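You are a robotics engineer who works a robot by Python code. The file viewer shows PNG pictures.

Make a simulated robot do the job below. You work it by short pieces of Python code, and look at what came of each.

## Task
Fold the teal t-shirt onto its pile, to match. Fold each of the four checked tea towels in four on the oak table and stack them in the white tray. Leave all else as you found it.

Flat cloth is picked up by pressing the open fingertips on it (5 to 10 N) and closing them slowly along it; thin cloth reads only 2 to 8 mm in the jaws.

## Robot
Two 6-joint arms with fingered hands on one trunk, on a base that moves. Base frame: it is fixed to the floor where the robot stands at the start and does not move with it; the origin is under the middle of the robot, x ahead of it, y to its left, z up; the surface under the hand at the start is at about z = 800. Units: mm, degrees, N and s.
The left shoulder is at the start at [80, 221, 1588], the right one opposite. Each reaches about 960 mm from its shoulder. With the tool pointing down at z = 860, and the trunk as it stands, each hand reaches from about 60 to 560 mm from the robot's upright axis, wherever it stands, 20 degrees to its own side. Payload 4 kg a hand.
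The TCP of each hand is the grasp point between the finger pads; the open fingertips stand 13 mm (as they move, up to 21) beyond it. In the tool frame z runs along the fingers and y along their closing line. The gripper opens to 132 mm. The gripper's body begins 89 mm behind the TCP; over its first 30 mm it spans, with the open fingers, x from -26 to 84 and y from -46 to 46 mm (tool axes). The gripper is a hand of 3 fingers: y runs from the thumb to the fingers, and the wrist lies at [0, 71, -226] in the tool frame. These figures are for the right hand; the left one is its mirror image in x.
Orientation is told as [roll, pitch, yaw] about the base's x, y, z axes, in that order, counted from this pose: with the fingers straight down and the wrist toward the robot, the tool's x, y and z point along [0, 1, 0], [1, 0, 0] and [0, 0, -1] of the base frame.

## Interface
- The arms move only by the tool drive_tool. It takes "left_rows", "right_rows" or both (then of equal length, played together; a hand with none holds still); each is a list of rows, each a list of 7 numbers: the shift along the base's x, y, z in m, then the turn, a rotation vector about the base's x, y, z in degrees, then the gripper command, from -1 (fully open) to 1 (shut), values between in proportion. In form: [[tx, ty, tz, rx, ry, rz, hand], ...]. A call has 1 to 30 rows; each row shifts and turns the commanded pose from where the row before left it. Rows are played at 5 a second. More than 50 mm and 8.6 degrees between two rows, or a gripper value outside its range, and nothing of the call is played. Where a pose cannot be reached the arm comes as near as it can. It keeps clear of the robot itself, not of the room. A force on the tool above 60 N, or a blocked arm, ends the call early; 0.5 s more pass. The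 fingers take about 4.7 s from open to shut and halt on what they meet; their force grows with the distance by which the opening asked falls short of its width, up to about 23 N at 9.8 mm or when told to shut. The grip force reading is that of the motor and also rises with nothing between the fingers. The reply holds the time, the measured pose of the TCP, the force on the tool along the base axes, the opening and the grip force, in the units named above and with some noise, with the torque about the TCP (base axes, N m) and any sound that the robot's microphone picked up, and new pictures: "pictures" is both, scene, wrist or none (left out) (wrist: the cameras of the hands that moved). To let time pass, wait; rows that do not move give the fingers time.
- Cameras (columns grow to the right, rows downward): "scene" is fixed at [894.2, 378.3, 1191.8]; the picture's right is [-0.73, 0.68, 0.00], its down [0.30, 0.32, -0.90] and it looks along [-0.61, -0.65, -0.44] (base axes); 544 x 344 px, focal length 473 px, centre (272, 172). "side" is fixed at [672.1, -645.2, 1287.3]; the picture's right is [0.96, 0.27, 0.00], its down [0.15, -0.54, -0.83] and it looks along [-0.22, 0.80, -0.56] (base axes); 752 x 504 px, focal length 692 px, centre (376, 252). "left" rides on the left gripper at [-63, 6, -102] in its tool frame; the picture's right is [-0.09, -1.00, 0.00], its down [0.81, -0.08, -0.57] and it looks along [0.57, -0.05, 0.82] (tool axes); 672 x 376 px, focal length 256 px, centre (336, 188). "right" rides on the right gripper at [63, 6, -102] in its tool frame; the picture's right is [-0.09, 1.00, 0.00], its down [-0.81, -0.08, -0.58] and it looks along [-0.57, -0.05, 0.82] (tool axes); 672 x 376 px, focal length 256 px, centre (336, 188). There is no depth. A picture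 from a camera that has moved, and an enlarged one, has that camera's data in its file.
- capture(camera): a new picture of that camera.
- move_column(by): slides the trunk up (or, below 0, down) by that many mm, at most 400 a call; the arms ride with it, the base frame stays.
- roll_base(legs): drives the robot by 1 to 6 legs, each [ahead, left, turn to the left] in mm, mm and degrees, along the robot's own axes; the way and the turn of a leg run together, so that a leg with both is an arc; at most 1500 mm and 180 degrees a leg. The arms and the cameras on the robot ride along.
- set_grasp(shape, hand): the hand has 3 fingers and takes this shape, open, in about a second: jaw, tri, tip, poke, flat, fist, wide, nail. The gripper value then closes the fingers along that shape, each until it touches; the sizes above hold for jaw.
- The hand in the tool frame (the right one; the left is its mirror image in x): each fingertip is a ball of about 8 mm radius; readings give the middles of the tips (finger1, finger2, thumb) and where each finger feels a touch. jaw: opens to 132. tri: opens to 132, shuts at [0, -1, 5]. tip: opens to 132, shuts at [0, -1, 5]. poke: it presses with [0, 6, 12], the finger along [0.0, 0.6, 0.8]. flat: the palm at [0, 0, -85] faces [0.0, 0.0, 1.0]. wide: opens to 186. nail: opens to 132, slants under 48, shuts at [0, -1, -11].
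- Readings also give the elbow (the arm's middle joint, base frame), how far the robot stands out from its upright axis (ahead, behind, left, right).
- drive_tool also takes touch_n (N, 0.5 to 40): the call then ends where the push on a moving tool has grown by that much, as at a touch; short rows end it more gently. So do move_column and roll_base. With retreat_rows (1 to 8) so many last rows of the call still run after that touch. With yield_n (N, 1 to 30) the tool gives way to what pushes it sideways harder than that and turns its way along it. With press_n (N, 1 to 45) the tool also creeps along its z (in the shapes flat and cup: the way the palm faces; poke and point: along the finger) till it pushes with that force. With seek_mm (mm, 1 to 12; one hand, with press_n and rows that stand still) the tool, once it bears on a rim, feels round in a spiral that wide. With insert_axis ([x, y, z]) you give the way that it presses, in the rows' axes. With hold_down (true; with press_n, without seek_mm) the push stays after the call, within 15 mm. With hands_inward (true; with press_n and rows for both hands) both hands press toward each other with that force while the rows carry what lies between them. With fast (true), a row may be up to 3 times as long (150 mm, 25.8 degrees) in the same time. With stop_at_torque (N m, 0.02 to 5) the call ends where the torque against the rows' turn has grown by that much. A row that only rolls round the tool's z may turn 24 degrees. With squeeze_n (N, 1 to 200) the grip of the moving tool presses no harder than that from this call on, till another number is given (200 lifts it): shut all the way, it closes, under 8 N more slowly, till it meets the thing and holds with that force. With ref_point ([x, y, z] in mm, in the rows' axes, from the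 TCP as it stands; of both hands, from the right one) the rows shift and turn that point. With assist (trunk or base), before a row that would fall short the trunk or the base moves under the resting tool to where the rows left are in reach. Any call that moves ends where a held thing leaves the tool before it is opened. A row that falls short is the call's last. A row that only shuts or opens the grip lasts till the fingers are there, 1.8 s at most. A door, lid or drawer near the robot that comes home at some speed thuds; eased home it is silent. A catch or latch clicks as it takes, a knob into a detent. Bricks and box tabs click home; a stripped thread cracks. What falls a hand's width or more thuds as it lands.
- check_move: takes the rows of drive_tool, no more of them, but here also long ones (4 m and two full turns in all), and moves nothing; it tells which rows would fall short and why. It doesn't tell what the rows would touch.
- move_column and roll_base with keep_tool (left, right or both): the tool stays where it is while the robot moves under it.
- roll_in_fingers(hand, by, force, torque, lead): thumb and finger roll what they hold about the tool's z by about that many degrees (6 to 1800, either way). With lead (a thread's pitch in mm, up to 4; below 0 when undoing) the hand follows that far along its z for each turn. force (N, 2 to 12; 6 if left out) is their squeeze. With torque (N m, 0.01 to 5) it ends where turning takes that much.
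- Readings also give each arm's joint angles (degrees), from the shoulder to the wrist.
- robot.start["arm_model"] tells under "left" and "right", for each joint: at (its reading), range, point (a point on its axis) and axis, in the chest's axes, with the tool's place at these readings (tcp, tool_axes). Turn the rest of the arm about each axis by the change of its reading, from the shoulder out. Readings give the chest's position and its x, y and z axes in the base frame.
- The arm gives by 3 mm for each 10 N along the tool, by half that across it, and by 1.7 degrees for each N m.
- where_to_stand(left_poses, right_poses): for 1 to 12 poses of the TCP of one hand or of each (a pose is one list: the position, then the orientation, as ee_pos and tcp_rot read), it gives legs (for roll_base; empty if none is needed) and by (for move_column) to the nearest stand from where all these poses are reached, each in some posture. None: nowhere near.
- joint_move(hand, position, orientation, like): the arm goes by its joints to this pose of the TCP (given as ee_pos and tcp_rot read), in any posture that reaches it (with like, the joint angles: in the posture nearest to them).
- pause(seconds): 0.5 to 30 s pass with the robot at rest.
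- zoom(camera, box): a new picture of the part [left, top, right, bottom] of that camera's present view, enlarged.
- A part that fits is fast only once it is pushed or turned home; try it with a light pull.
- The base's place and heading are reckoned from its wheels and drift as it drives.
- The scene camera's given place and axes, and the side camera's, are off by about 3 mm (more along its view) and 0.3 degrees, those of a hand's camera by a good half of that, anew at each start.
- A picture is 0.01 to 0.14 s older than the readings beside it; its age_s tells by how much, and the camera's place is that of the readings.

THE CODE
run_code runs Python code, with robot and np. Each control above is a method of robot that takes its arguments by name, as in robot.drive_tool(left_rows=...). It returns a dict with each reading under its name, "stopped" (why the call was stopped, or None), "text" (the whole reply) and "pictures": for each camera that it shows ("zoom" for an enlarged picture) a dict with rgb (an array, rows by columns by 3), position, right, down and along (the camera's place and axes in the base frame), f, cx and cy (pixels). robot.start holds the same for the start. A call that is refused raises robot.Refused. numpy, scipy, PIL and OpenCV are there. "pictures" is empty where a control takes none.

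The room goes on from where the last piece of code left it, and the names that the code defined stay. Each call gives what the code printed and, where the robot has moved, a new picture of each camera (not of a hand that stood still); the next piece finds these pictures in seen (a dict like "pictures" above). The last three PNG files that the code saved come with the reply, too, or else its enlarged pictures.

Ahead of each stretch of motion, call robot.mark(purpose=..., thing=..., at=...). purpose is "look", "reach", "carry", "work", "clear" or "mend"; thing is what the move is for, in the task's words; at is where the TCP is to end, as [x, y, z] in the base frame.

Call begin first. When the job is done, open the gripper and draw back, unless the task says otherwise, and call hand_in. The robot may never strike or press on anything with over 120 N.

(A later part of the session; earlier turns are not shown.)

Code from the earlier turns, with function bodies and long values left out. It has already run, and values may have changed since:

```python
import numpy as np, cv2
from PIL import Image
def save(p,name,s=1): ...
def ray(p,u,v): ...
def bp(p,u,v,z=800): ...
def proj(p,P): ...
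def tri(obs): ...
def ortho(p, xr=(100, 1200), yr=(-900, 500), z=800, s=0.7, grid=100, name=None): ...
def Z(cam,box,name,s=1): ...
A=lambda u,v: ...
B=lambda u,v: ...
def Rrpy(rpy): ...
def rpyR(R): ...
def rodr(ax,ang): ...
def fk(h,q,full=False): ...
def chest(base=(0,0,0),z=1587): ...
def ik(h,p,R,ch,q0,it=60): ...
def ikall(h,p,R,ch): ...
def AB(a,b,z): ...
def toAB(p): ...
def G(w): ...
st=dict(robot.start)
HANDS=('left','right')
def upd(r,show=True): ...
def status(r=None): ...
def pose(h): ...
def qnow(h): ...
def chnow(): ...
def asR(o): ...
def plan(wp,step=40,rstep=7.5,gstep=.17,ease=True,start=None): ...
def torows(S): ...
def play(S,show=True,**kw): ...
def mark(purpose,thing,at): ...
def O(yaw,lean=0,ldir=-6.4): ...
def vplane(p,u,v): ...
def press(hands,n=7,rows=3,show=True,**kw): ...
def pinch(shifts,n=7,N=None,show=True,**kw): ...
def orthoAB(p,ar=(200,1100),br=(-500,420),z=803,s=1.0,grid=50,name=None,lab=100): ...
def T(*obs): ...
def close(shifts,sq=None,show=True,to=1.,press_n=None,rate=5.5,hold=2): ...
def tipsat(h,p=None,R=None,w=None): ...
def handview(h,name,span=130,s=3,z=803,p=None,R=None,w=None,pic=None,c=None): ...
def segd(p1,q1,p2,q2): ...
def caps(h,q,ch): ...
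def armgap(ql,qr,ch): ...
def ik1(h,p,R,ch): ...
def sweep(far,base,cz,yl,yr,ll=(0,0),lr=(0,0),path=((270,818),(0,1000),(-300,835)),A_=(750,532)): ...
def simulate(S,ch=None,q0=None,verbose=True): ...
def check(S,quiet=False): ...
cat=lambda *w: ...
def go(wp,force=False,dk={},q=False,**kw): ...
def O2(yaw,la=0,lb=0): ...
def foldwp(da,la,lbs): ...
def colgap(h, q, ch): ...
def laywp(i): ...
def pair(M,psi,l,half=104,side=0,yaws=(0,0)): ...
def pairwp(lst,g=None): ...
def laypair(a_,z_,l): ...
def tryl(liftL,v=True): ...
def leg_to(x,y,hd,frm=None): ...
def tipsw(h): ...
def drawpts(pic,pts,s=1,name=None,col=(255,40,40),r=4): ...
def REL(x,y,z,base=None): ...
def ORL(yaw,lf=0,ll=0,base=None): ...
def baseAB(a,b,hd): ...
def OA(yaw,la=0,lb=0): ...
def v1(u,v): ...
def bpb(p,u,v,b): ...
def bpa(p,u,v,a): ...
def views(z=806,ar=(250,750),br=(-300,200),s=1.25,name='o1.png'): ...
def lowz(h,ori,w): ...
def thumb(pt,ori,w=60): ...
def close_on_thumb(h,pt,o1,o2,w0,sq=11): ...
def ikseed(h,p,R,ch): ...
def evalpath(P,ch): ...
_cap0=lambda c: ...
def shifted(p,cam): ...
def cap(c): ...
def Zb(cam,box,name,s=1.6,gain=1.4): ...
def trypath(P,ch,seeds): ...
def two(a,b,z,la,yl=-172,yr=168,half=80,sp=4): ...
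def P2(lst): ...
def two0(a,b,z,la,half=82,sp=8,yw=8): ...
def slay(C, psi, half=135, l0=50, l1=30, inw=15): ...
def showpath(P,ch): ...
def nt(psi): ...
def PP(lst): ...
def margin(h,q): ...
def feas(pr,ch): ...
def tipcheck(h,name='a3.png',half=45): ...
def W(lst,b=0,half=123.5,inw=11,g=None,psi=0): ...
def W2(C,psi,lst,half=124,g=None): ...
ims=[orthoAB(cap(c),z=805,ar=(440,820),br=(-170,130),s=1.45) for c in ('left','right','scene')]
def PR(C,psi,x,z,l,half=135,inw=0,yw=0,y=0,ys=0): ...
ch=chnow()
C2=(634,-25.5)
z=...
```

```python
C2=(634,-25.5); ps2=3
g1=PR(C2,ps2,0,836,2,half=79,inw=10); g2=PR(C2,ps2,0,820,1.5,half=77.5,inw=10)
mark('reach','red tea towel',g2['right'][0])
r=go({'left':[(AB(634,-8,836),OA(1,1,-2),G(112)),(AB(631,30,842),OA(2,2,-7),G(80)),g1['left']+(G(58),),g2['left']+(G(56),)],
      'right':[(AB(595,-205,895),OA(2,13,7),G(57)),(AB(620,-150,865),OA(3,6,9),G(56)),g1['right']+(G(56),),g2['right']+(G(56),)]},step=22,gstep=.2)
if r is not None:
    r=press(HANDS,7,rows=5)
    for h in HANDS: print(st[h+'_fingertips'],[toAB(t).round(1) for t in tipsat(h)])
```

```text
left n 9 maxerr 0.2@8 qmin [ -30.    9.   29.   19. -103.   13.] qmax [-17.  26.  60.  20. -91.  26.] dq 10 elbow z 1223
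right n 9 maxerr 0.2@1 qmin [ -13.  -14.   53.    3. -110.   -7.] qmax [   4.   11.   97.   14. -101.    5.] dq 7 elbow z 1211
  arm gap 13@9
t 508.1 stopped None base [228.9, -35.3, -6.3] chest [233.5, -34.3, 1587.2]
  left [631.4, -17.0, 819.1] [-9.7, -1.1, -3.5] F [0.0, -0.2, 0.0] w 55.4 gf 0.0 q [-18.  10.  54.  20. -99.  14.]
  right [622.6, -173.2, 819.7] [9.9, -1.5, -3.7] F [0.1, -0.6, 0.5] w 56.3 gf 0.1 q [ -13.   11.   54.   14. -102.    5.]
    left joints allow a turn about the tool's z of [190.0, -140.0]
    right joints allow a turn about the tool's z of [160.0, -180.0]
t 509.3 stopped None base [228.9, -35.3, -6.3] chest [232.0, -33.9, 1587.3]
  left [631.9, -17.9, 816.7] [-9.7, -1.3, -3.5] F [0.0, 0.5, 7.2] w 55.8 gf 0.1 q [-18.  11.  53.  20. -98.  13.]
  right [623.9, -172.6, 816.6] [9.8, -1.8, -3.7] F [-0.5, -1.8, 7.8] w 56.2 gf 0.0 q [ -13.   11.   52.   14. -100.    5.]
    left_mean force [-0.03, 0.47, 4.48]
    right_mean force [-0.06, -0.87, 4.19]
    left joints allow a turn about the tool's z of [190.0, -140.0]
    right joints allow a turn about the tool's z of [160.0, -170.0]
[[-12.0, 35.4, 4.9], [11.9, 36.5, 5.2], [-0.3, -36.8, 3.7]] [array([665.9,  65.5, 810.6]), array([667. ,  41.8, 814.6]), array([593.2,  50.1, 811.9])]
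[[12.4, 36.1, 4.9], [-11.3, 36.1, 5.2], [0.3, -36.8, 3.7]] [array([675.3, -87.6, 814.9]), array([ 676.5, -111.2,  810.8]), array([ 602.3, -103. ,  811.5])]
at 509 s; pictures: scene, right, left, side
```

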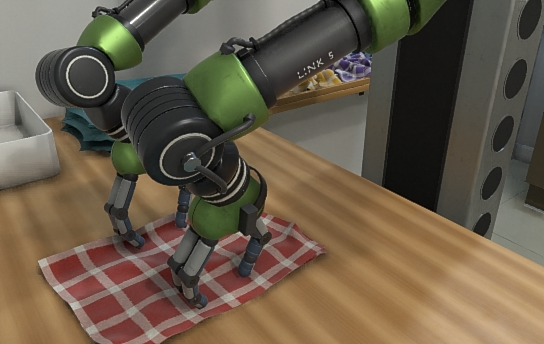

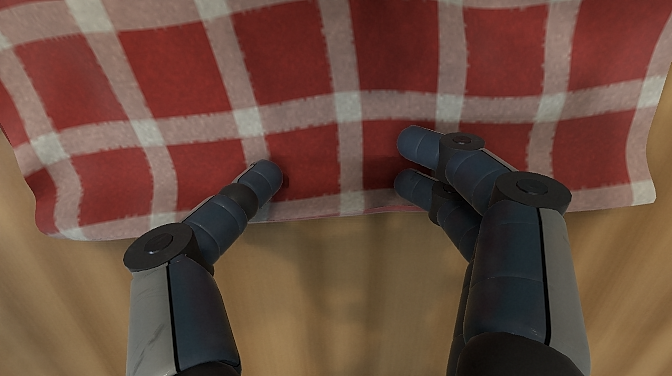

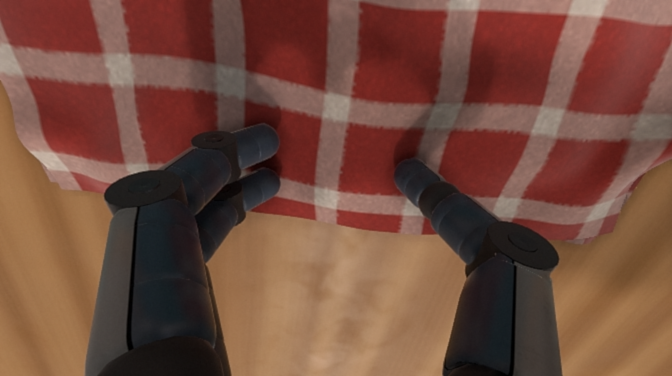

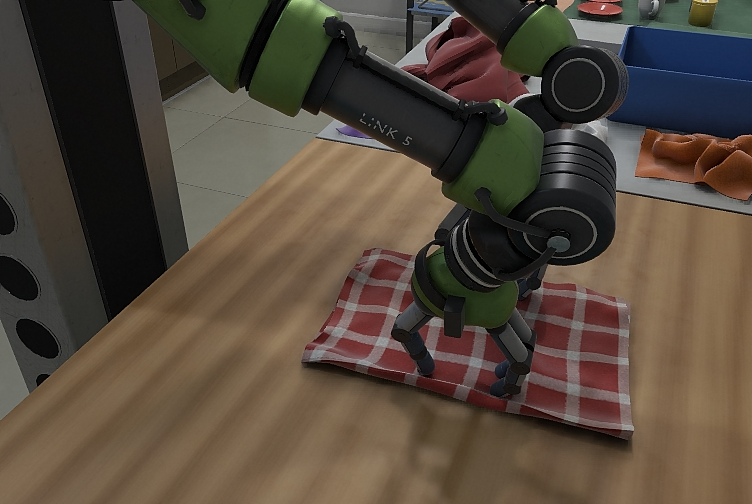

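```python
mark('work','red tea towel',pose('right')[0])
r=close({'left':[0,0,0],'right':[0,0,0]},sq=12,press_n=7)
ps=Zb('side',[290,220,660,460],'a1.png',s=1.4,gain=1.7)
pc=Zb('scene',[30,170,340,344],'a2.png',s=1.9,gain=1.5)
```

```text
t 515.1 stopped None base [228.9, -35.3, -6.3] chest [232.2, -33.9, 1587.3]
  left [632.9, -18.6, 815.1] [-9.7, -1.5, -3.6] F [1.7, -0.5, 8.0] w 12.2 gf 12.6 q [-18.  11.  52.  20. -98.  13.]
  right [624.3, -172.0, 815.5] [9.9, -1.7, -3.7] F [0.4, -0.4, 7.8] w 11.9 gf 11.9 q [ -13.   12.   52.   14. -100.    5.]
    left_mean force [0.84, -0.02, 6.43]
    right_mean force [1.0, -0.62, 6.74]
    left joints allow a turn about the tool's z of [190.0, -140.0]
    right joints allow a turn about the tool's z of [160.0, -170.0]
  tips left [[-12.0, 9.9, 4.2], [11.6, 9.4, 2.9], [-0.1, -7.9, 1.4]]
  tips right [[12.2, 8.7, 3.0], [-12.2, 10.4, 2.2], [0.1, -9.0, 0.8]]
at 515 s; pictures: scene, right, left, side, a1.png, a2.png
```

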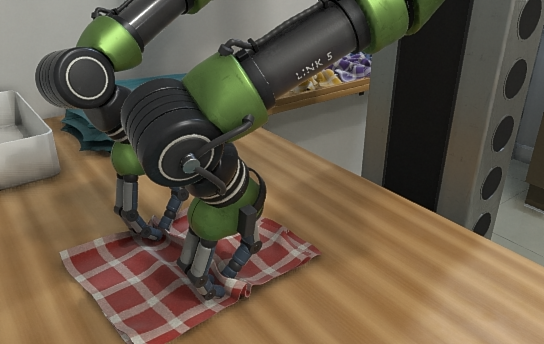

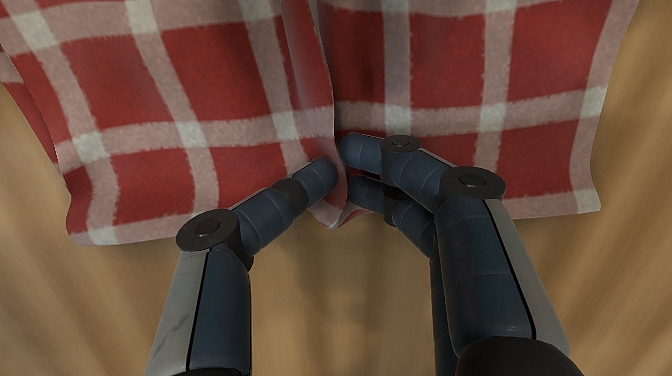

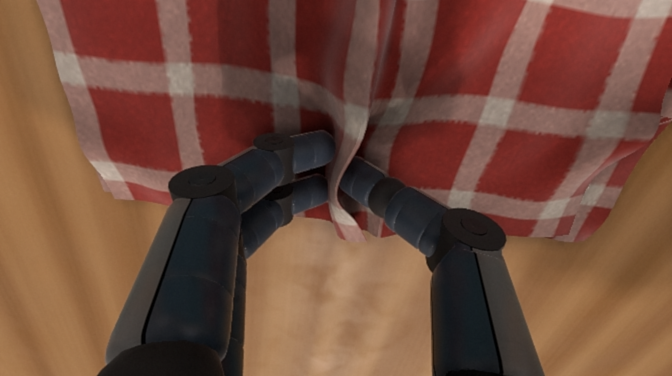

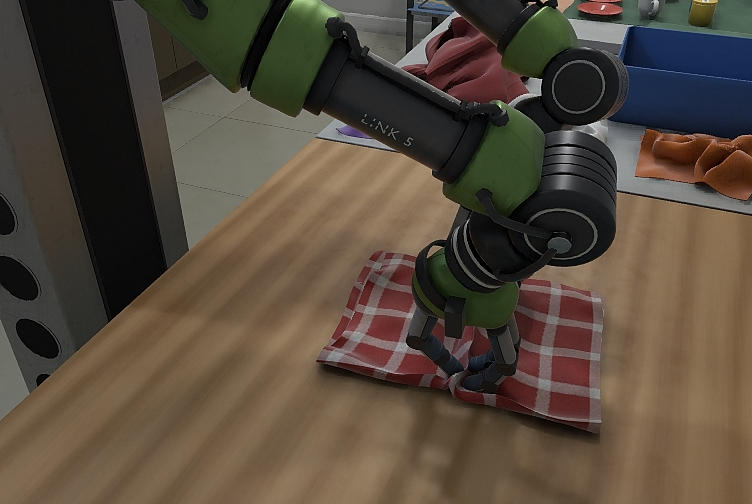

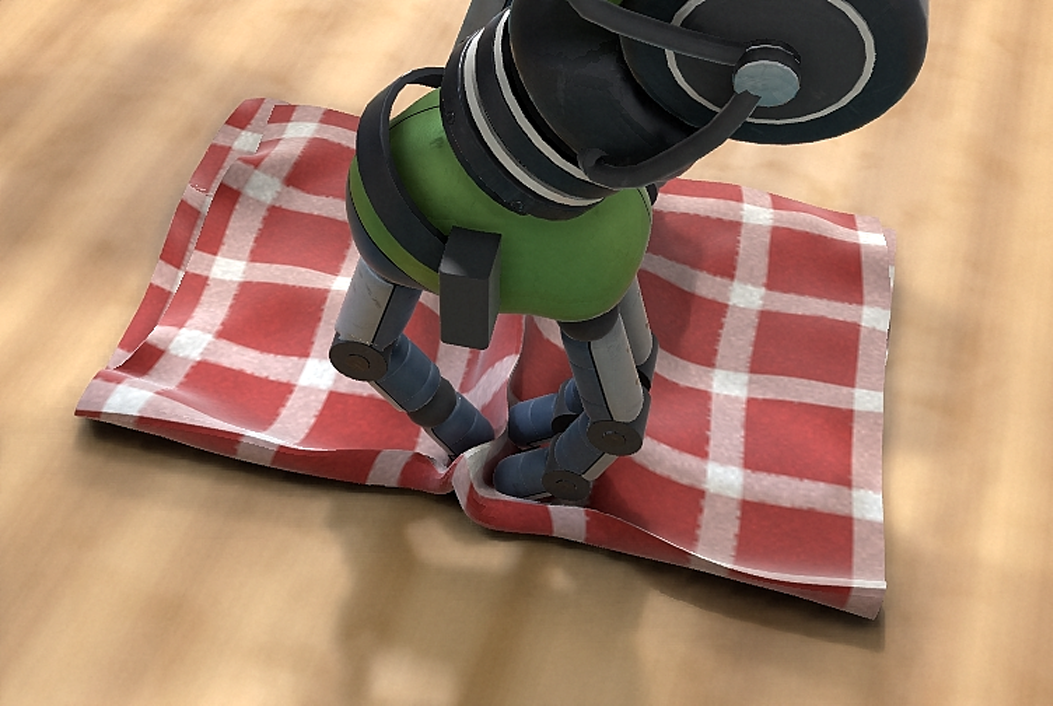

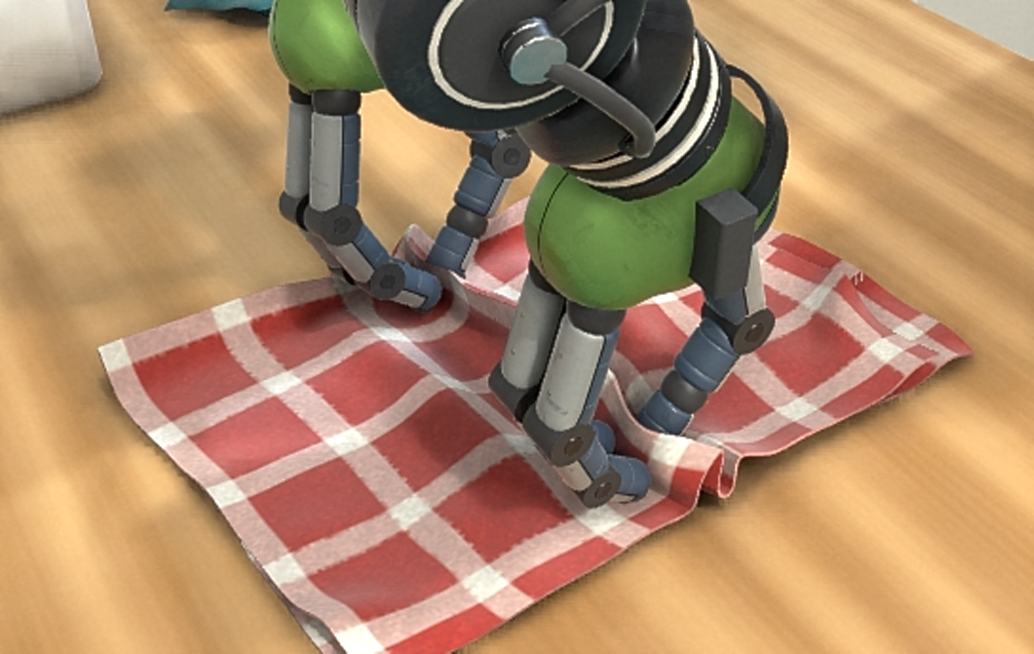

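```python
C2=(635,-25.5)
mark('work','red tea towel',AB(660,-103,975))
r=go(W2(C2,ps2,[(0,835,2,10),(0,900,9,10),(4,950,20,10),(25,975,27,10)],half=78.5),step=16,rstep=5)
ps=Zb('side',[330,140,680,440],'a1.png',s=1.4,gain=1.7)
pc=Zb('scene',[30,110,300,320],'a2.png',s=1.9,gain=1.5)
```

```text
left n 12 maxerr 0.1@12 qmin [ -22.   -8.   51.   14. -108.   13.] qmax [-18.  12. 103.  20. -97.  24.] dq 6 elbow z 1211
right n 12 maxerr 0.1@12 qmin [ -14.   -9.   51.   12. -111.    4.] qmax [ -12.   12.  104.   14. -100.   11.] dq 6 elbow z 1211
  arm gap 11@0
t 518.1 stopped None base [228.9, -35.3, -6.3] chest [232.3, -34.0, 1587.2]
  left [656.3, -19.7, 971.9] [-10.7, -26.3, -0.8] F [-0.5, -1.5, 0.7] w 6.7 gf 11.6 q [ -22.   -8.  104.   14. -103.   24.]
  right [647.2, -175.7, 972.5] [10.8, -26.6, -5.7] F [-0.2, 2.1, 0.3] w 7.9 gf 12.0 q [ -15.   -9.  104.   12. -106.   10.]
    left joints allow a turn about the tool's z of [200.0, -130.0]
    right joints allow a turn about the tool's z of [150.0, -180.0]
at 519 s; pictures: scene, right, left, side, a1.png, a2.png
```

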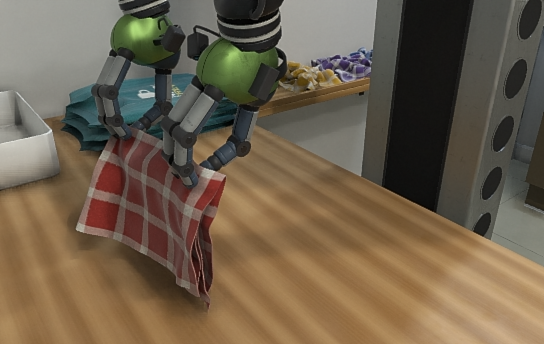

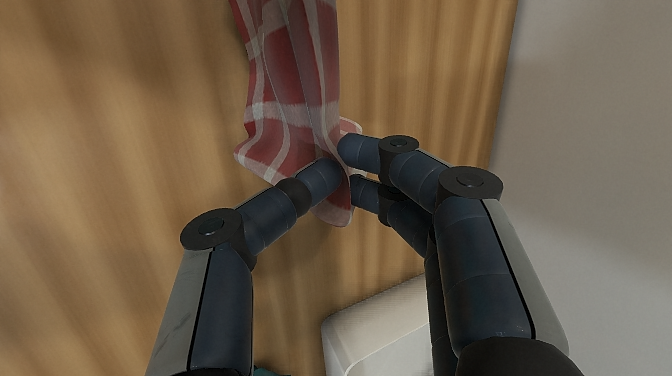

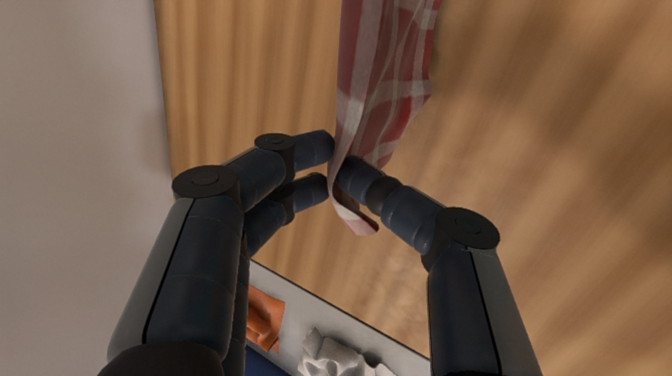

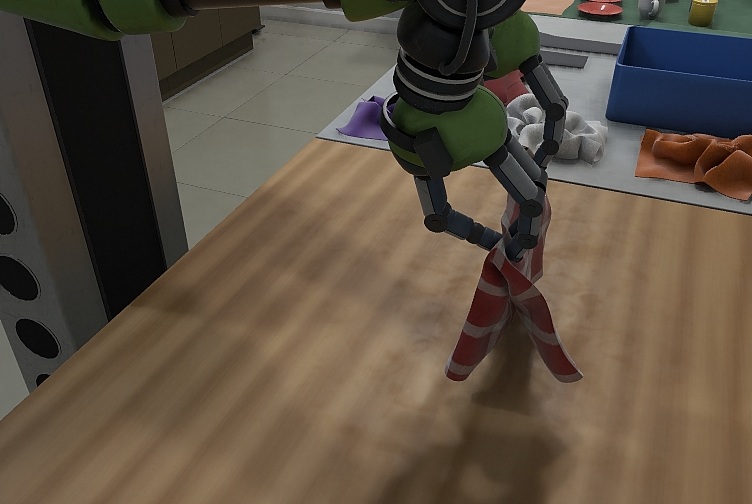

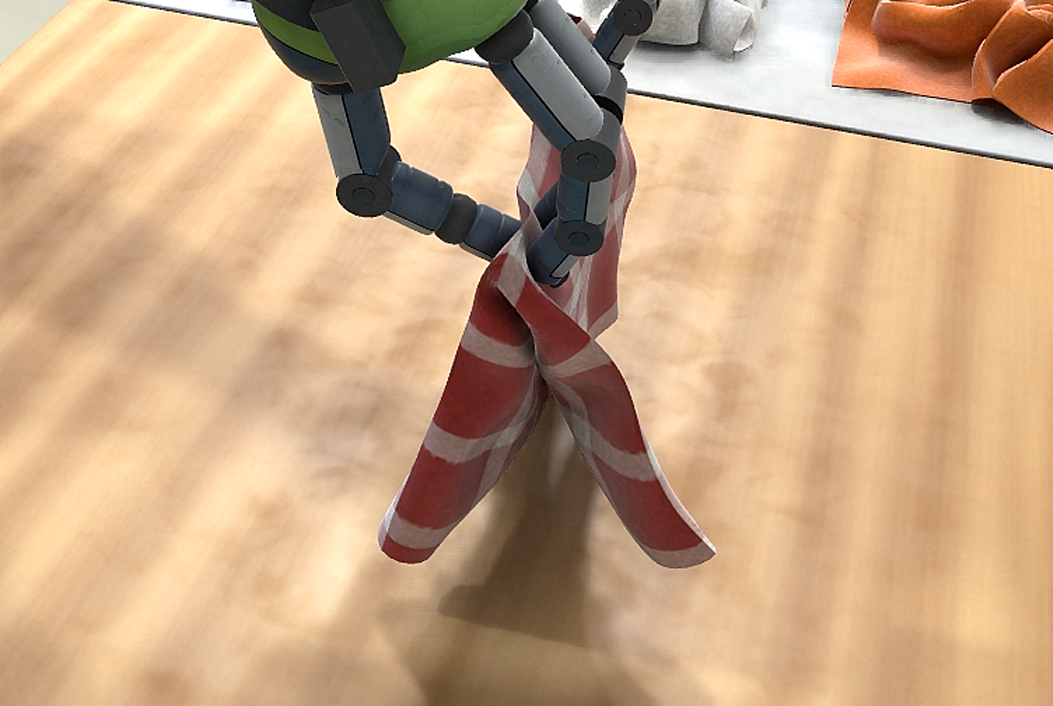

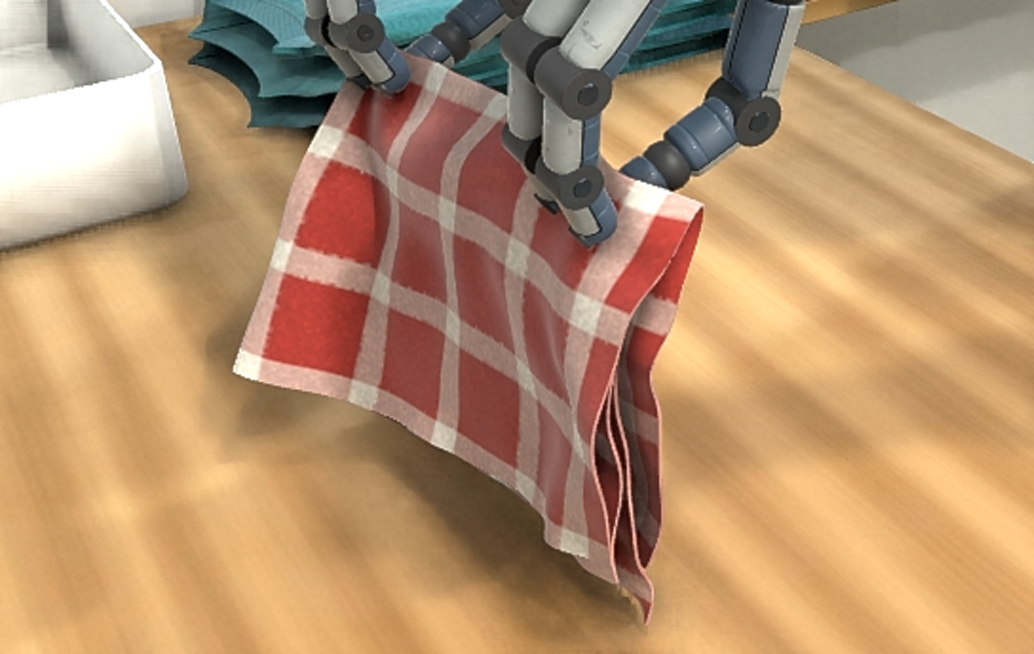

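```python
pc=Zb('scene',[150,160,260,320],'a1.png',s=2.2,gain=1.6)
pl=Zb('left',[260,60,460,260],'a2.png',s=1.4,gain=1.5)
s0=cap('side');c0=cap('scene')
print('far leg',T((s0,582,378),(c0,76,229)))
for z in (815,825,835): print(z,'near leg',toAB(bp(s0,452,378,z)).round(),'low tip',toAB(bp(c0,209,310,z)).round(),'outer',toAB(bp(c0,186,287,z)).round())
```

```text
far leg (array([ 747.3, -104.4,  854. ]), [(-0.9, -0.3), (-0.7, 0.2)])
815 near leg [ 633. -108.  815.] low tip [664.  90. 815.] outer [666.  39. 815.]
825 near leg [ 635. -118.  825.] low tip [669. 100. 825.] outer [671.  51. 825.]
835 near leg [ 638. -128.  835.] low tip [674. 110. 835.] outer [676.  62. 835.]
at 520 s; pictures: a1.png, a2.png
```

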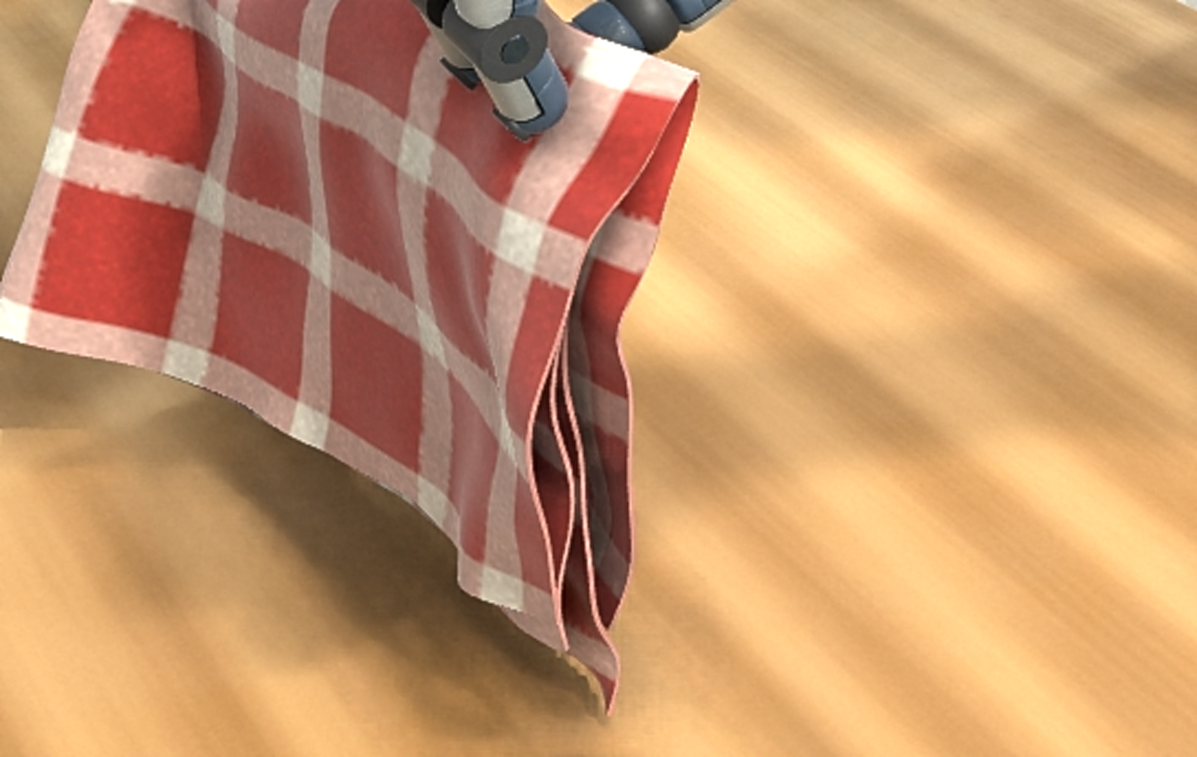

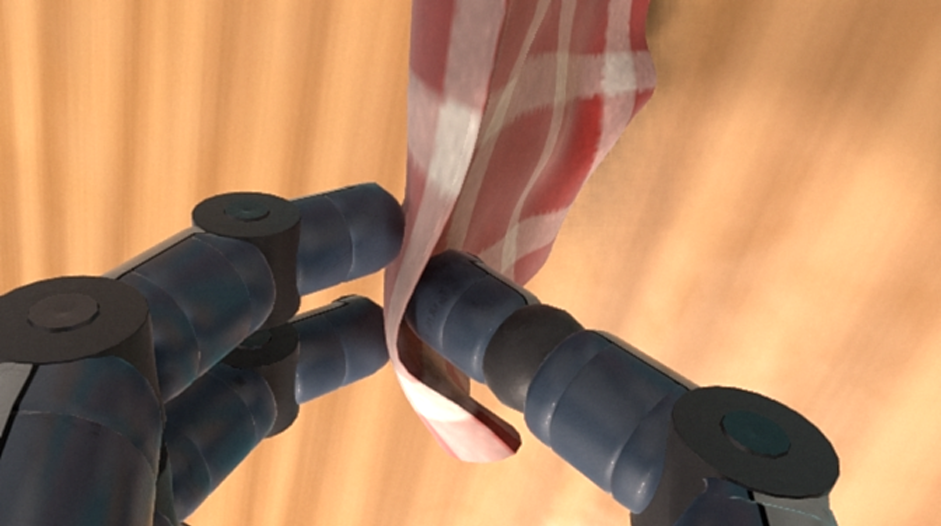

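```python
def TR(a,z,l,b=-534,half=78.5,il=15,ir=5,psi=0):
    n,t=nt(psi); o={}
    for h,s,iw in (('left',1,il),('right',-1,ir)):
        p=np.array([a,b],float)+s*half*t; v=l*n-s*iw*t
        o[h]=(AB(p[0],p[1],z),OA(psi,v[0],v[1]))
    return o
keys=[(760,1070,50),(810,990,45),(900,965,46),(850,895,30),(790,832,16),(770,900,22)]
for base in [(232,-285,-20),(232,-330,-15),(232,-380,-10),(232,-250,-25)]:
    for cz in (1587,1530,1480):
        ch=chest(baseAB(*base),cz)
        print(base,cz,[feas(TR(*k),ch) for k in keys])
```

```text
(232, -285, -20) 1587 [(12, 135, 18), (13, 152, 27), (13, 187, 41), (15, 205, 14), None, (16, 176, 21)]
(232, -285, -20) 1530 [(12, 138, 9), (13, 152, 18), (13, 181, 30), (15, 190, 25), (16, 203, 19), (16, 169, 10)]
(232, -285, -20) 1480 [(12, 142, 0), (13, 153, 10), (13, 181, 21), (15, 185, 15), (16, 190, 13), (16, 167, 1)]
(232, -330, -15) 1587 [(12, 129, 18), (13, 149, 26), (13, 184, 38), (15, 201, 32), None, (16, 173, 18)]
(232, -330, -15) 1530 [(13, 135, 8), (13, 149, 17), (13, 179, 28), (15, 187, 22), (16, 199, 21), (16, 166, 8)]
(232, -330, -15) 1480 [(12, 139, 0), (13, 151, 9), (13, 178, 19), (15, 183, 12), (16, 187, 9), None]
(232, -380, -10) 1587 [(12, 108, 19), (13, 145, 26), (13, 182, 36), (15, 198, 31), None, (16, 170, 17)]
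(232, -380, -10) 1530 [(13, 120, 9), (13, 146, 17), (13, 177, 26), (15, 185, 19), (16, 196, 17), (16, 164, 6)]
(232, -380, -10) 1480 [(12, 134, 0), (13, 149, 8), (13, 177, 18), (15, 181, 11), (16, 185, 7), None]
(232, -250, -25) 1587 [(13, 137, 18), (13, 154, 29), (13, 189, 35), None, None, (16, 179, 26)]
(232, -250, -25) 1530 [(12, 140, 9), (13, 154, 19), (13, 184, 33), (15, 192, 31), None, (16, 171, 13)]
(232, -250, -25) 1480 [(12, 145, 1), (13, 156, 11), (13, 183, 24), (15, 188, 19), (16, 192, 19), (16, 170, 4)]
at 520 s; pictures: none, as the robot has not moved
```

```python
ST=(232,-285,-20)
def relto(pr,base,frm=None):
    """poses that, carried along by the base from where it is now to `base`, become pr"""
    x0,y0,h0=frm or st['robot x, y, heading']; Rz=rodr([0,0,1],np.radians(h0-base[2]))
    return {h:(Rz@(np.array(p)-[base[0],base[1],0])+[x0,y0,0],Rz@asR(o)) for h,(p,o) in pr.items()}
tg=relto(TR(765,1120,50),baseAB(*ST))
print({h:toAB(tg[h][0]).round() for h in HANDS})
mark('carry','red tea towel',TR(790,832,16)['right'][0])
r=go({h:[tg[h]+(None,)] for h in HANDS},step=22,rstep=5)
if r is not None:
    r=robot.roll_base(legs=[leg_to(*baseAB(*ST))]); upd(r)
    r=robot.move_column(by=-57); upd(r)
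    for h in HANDS: print(toAB(pose(h)[0]).round())
```

```text
{'left': array([ 790.,  -49., 1120.]), 'right': array([ 827., -202., 1120.])}
left n 12 maxerr 0.2@1 qmin [ -35.   -8.  103.    2. -103.   24.] qmax [-22.   7. 106.  14. -95.  44.] dq 2 elbow z 1210
right n 12 maxerr 0.2@1 qmin [ -14.   -9.  103.    7. -107.  -16.] qmax [   4.    5.  109.   12. -105.   10.] dq 3 elbow z 1211
  arm gap 12@9
t 522.7 stopped None base [228.9, -35.3, -6.3] chest [233.3, -34.8, 1587.2]
  left [780.0, -137.2, 1120.6] [-20.7, -49.2, 16.9] F [0.2, -3.2, 1.0] w 6.7 gf 11.7 q [-35.   7. 105.   2. -95.  44.]
  right [799.2, -293.0, 1119.7] [6.5, -49.8, 4.1] F [-1.2, 3.8, 0.4] w 7.9 gf 12.5 q [   3.    4.  110.    7. -105.  -16.]
    left joints allow a turn about the tool's z of [220.0, -110.0]
    right joints allow a turn about the tool's z of [190.0, -140.0]
t 525.8 stopped None base [199.9, -315.2, -20.1] chest [203.1, -317.6, 1587.2]
  left [709.2, -547.7, 1120.3] [-20.7, -49.1, 3.1] F [-1.0, -3.0, 1.3] w 6.7 gf 11.6 q [-35.   7. 105.   2. -95.  44.]
  right [690.8, -703.8, 1120.0] [6.6, -50.1, -9.8] F [0.3, 3.0, 0.6] w 7.9 gf 12.0 q [   3.    4.  110.    8. -105.  -16.]
t 527.0 stopped None base [199.9, -315.2, -20.1] chest [203.0, -318.5, 1530.0]
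  left [708.9, -548.6, 1063.9] [-20.7, -49.1, 3.1] F [-0.7, -2.5, 1.5] w 6.7 gf 11.7 q [-35.   7. 106.   2. -95.  44.]
  right [690.9, -704.1, 1063.5] [6.6, -50.2, -9.8] F [0.4, 3.3, 1.1] w 7.7 gf 11.7 q [   3.    4.  110.    8. -105.  -16.]
[ 766. -466. 1064.]
[ 765. -623. 1064.]
at 527 s; pictures: scene, right, left, side
```

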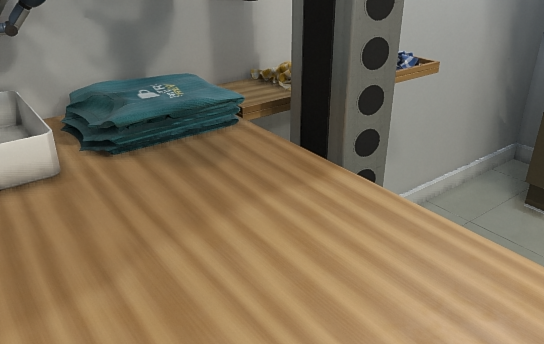

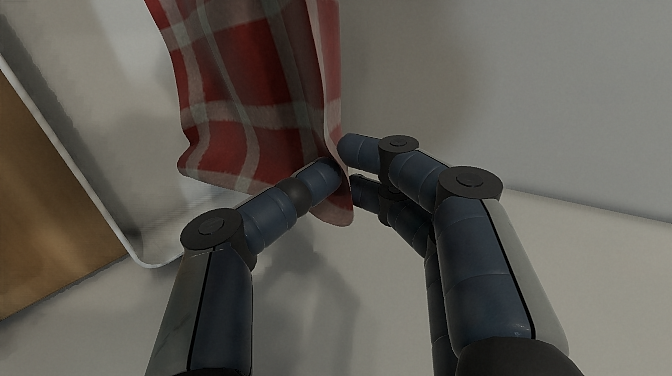

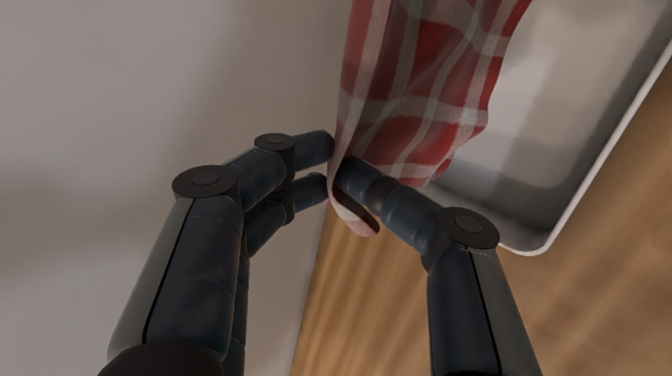

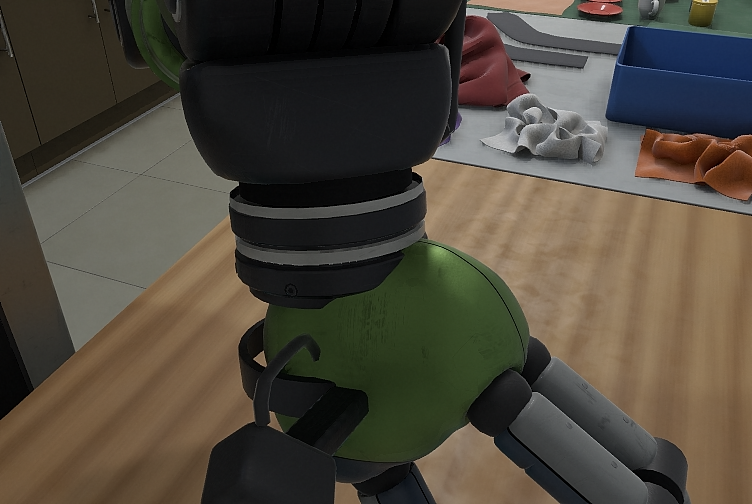

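```python
ims=[orthoAB(cap(c),z=890,ar=(640,1000),br=(-760,-340),s=1.3) for c in ('left','right')]
Image.fromarray(np.hstack(ims)).save('o1.png')
pr=cap('right')
print('wall/table',[toAB(bp(pr,u,v,802)).round() for u,v in ((0,321),(60,292),(120,262))])
```

```text
wall/table [array([ 580., -746.,  802.]), array([ 619., -750.,  802.]), array([ 669., -753.,  802.])]
at 528 s; pictures: o1.png
```

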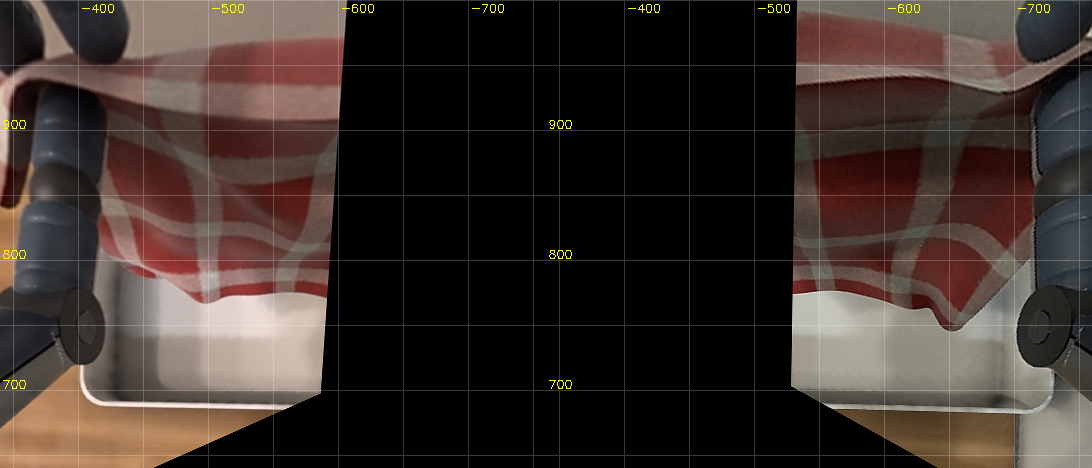

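```python
def TW(lst,g=None,**kw):
    prs=[TR(*k,**kw) for k in lst]
    return {h:[x[h]+(g,) for x in prs] for h in HANDS}
kw=dict(b=-560,half=77.3,psi=-1)
mark('carry','red tea towel',TR(784,832,16,**kw)['right'][0])
r=go(TW([(810,1000,46),(885,972,46)],**kw),step=18,rstep=5)
```

```text
left n 10 maxerr 0.1@1 qmin [-35.   7.  68.   2. -95.  32.] qmax [-25.  23. 105.   8. -79.  44.] dq 4 elbow z 1163
right n 10 maxerr 0.1@1 qmin [   1.    4.   69.    6. -105.  -16.] qmax [  4.  23. 109.   8. -88. -15.] dq 5 elbow z 1159
  arm gap 11@8
t 530.4 stopped None base [199.9, -315.2, -20.1] chest [204.0, -318.9, 1530.0]
  left [826.9, -577.9, 971.4] [-19.2, -45.6, 0.7] F [-1.4, -2.3, 1.2] w 6.7 gf 11.6 q [-25.  22.  70.   8. -79.  32.]
  right [806.5, -731.7, 971.1] [6.2, -46.0, -9.9] F [-0.3, 2.5, 1.2] w 7.7 gf 12.1 q [  1.  22.  71.   6. -88. -15.]
    left joints allow a turn about the tool's z of [220.0, -120.0]
    right joints allow a turn about the tool's z of [320.0, -320.0]
at 530 s; pictures: scene, right, left, side
```

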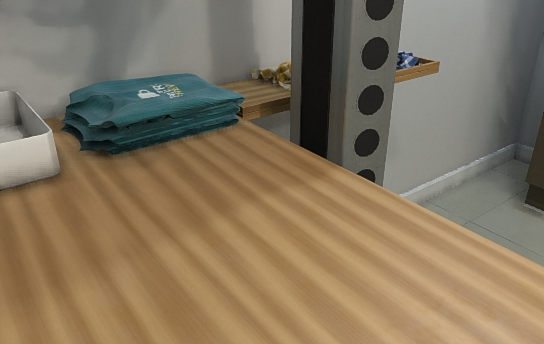

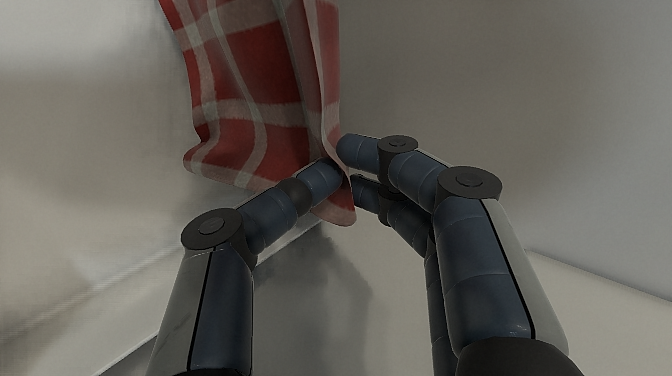

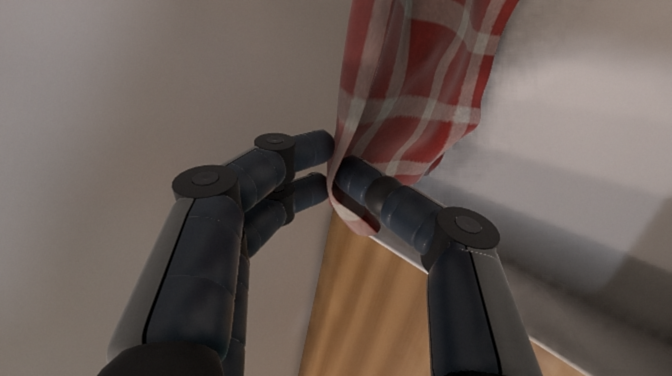

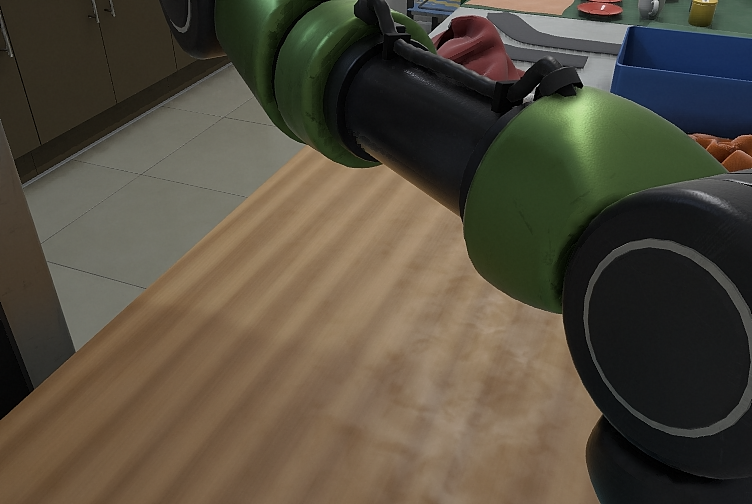

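```python
r=go(TW([(902,955,46),(880,928,40),(838,888,29),(790,838,17)],**kw),step=16,rstep=5)
ims=[np.clip(cap(c)['rgb']*1.5,0,255).astype(np.uint8) for c in ('left','right')]
Image.fromarray(np.hstack(ims)).save('a1.png')
```

```text
left n 13 maxerr 0.1@0 qmin [-25.  23.  30.   8. -80.  23.] qmax [-23.  35.  69.  25. -75.  32.] dq 5 elbow z 1199
right n 13 maxerr 0.1@0 qmin [  0.  23.  31.  -1. -92. -15.] qmax [  1.  35.  70.   6. -83. -15.] dq 5 elbow z 1200
  arm gap 11@2
t 534.9 stopped None base [199.9, -315.2, -20.1] chest [204.4, -319.2, 1530.0]
  left [732.7, -568.5, 837.7] [-15.6, -16.4, -5.2] F [-0.3, -0.9, 0.9] w 4.9 gf 11.8 q [-24.  34.  32.  25. -80.  23.]
  right [713.6, -721.0, 838.3] [5.6, -16.9, -8.6] F [0.7, 1.0, 0.7] w 7.6 gf 11.6 q [  0.  34.  34.  -0. -91. -14.]
    left joints allow a turn about the tool's z of [210.0, -120.0]
    right joints allow a turn about the tool's z of [180.0, -150.0]
at 535 s; pictures: scene, right, left, side, a1.png
```

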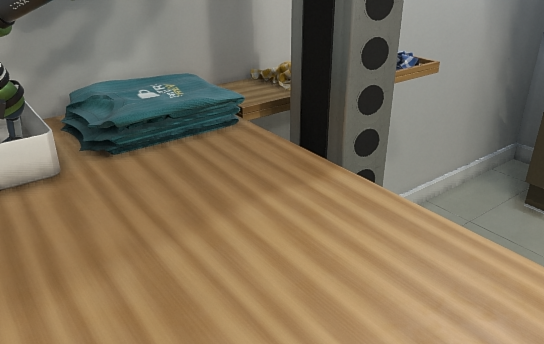

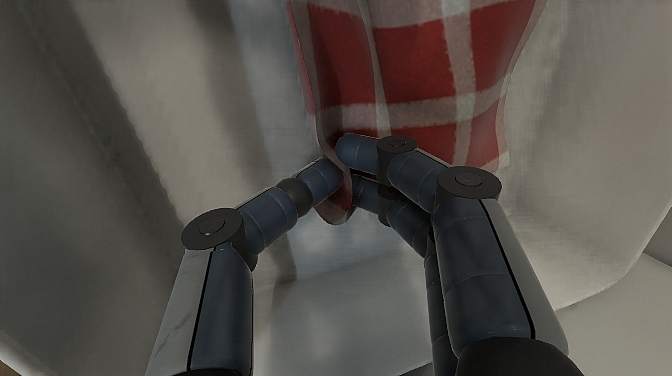

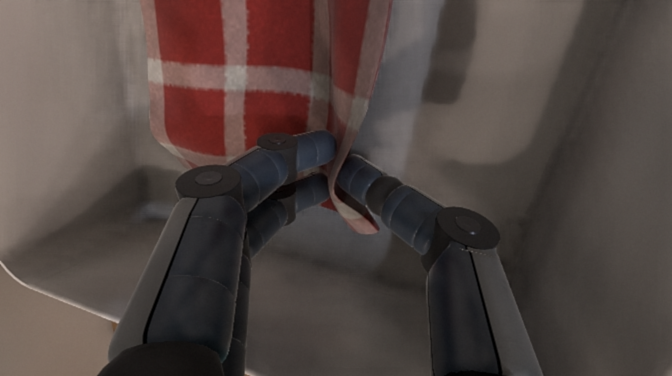

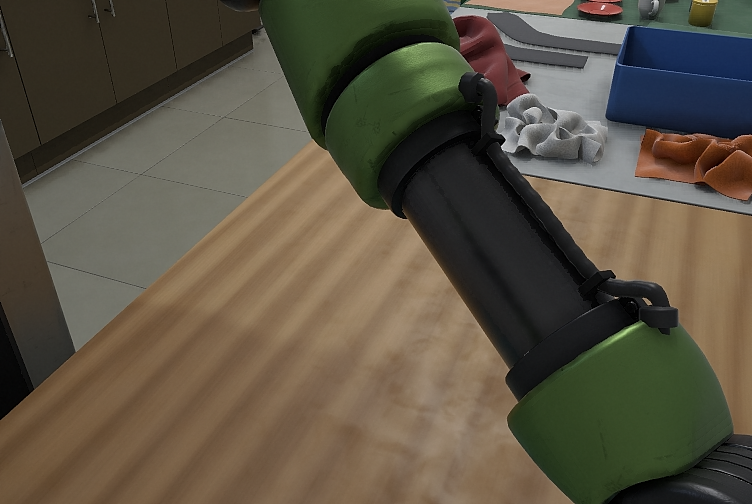

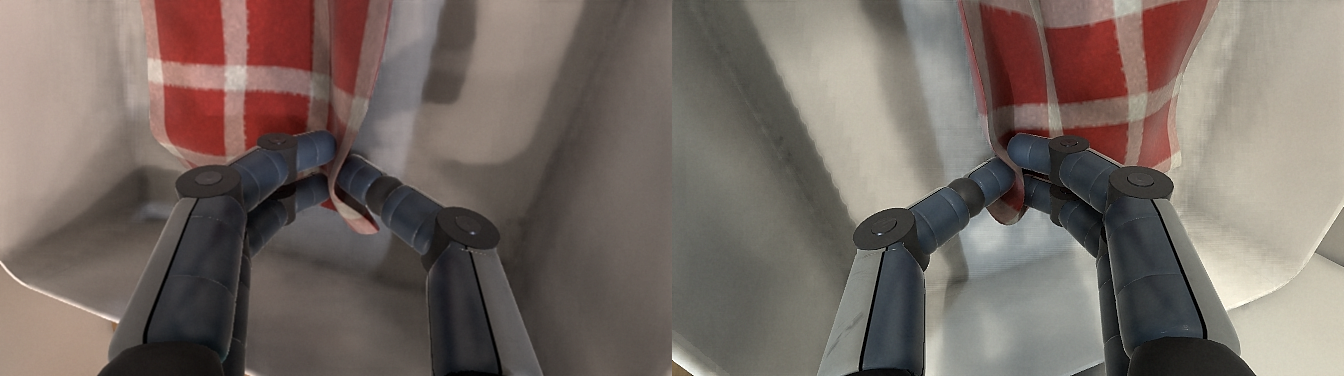

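```python
r=go(TW([(779,829,15)],**kw),step=10,q=True)
mark('clear','red tea towel',TR(745,965,30,**kw)['right'][0])
wp=cat(TW([(778,830,15)],g=G(22),**kw),TW([(768,858,15)],g=G(28),**kw),TW([(750,900,20)],g=G(30),**kw),TW([(745,985,34)],g=G(30),**kw))
r=go(wp,step=16,gstep=.1,q=True)
ims=[orthoAB(cap(c),z=812,ar=(660,970),br=(-750,-380),s=1.6) for c in ('left','right')]
Image.fromarray(np.hstack(ims)).save('o1.png')
```

```text
t 536.1 stopped None base [199.9, -315.2, -20.1] chest [204.3, -319.0, 1530.0]
  left [721.4, -566.2, 829.3] [-15.2, -15.2, -5.3] F [-0.2, -1.7, 1.1] w 4.9 gf 12.1 q [-24.  34.  31.  26. -79.  23.]
  right [701.4, -719.8, 828.7] [4.9, -15.0, -7.9] F [0.8, 2.0, 0.8] w 7.7 gf 12.0 q [  0.  35.  31.  -2. -90. -14.]
    left joints allow a turn about the tool's z of [210.0, -120.0]
    right joints allow a turn about the tool's z of [180.0, -150.0]
t 539.6 stopped None base [199.9, -315.2, -20.1] chest [203.0, -318.6, 1530.0]
  left [688.1, -562.1, 985.3] [-16.9, -33.1, -2.2] F [0.1, -0.1, 0.6] w 29.3 gf 0.0 q [-32.  11.  91.  14. -97.  42.]
  right [667.8, -716.5, 985.5] [5.5, -33.8, -9.1] F [0.6, 0.9, -0.5] w 29.9 gf 0.1 q [   4.    8.   96.    3. -111.  -17.]
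    left joints allow a turn about the tool's z of [220.0, -110.0]
    right joints allow a turn about the tool's z of [190.0, -150.0]
at 540 s; pictures: scene, right, left, side, o1.png
```

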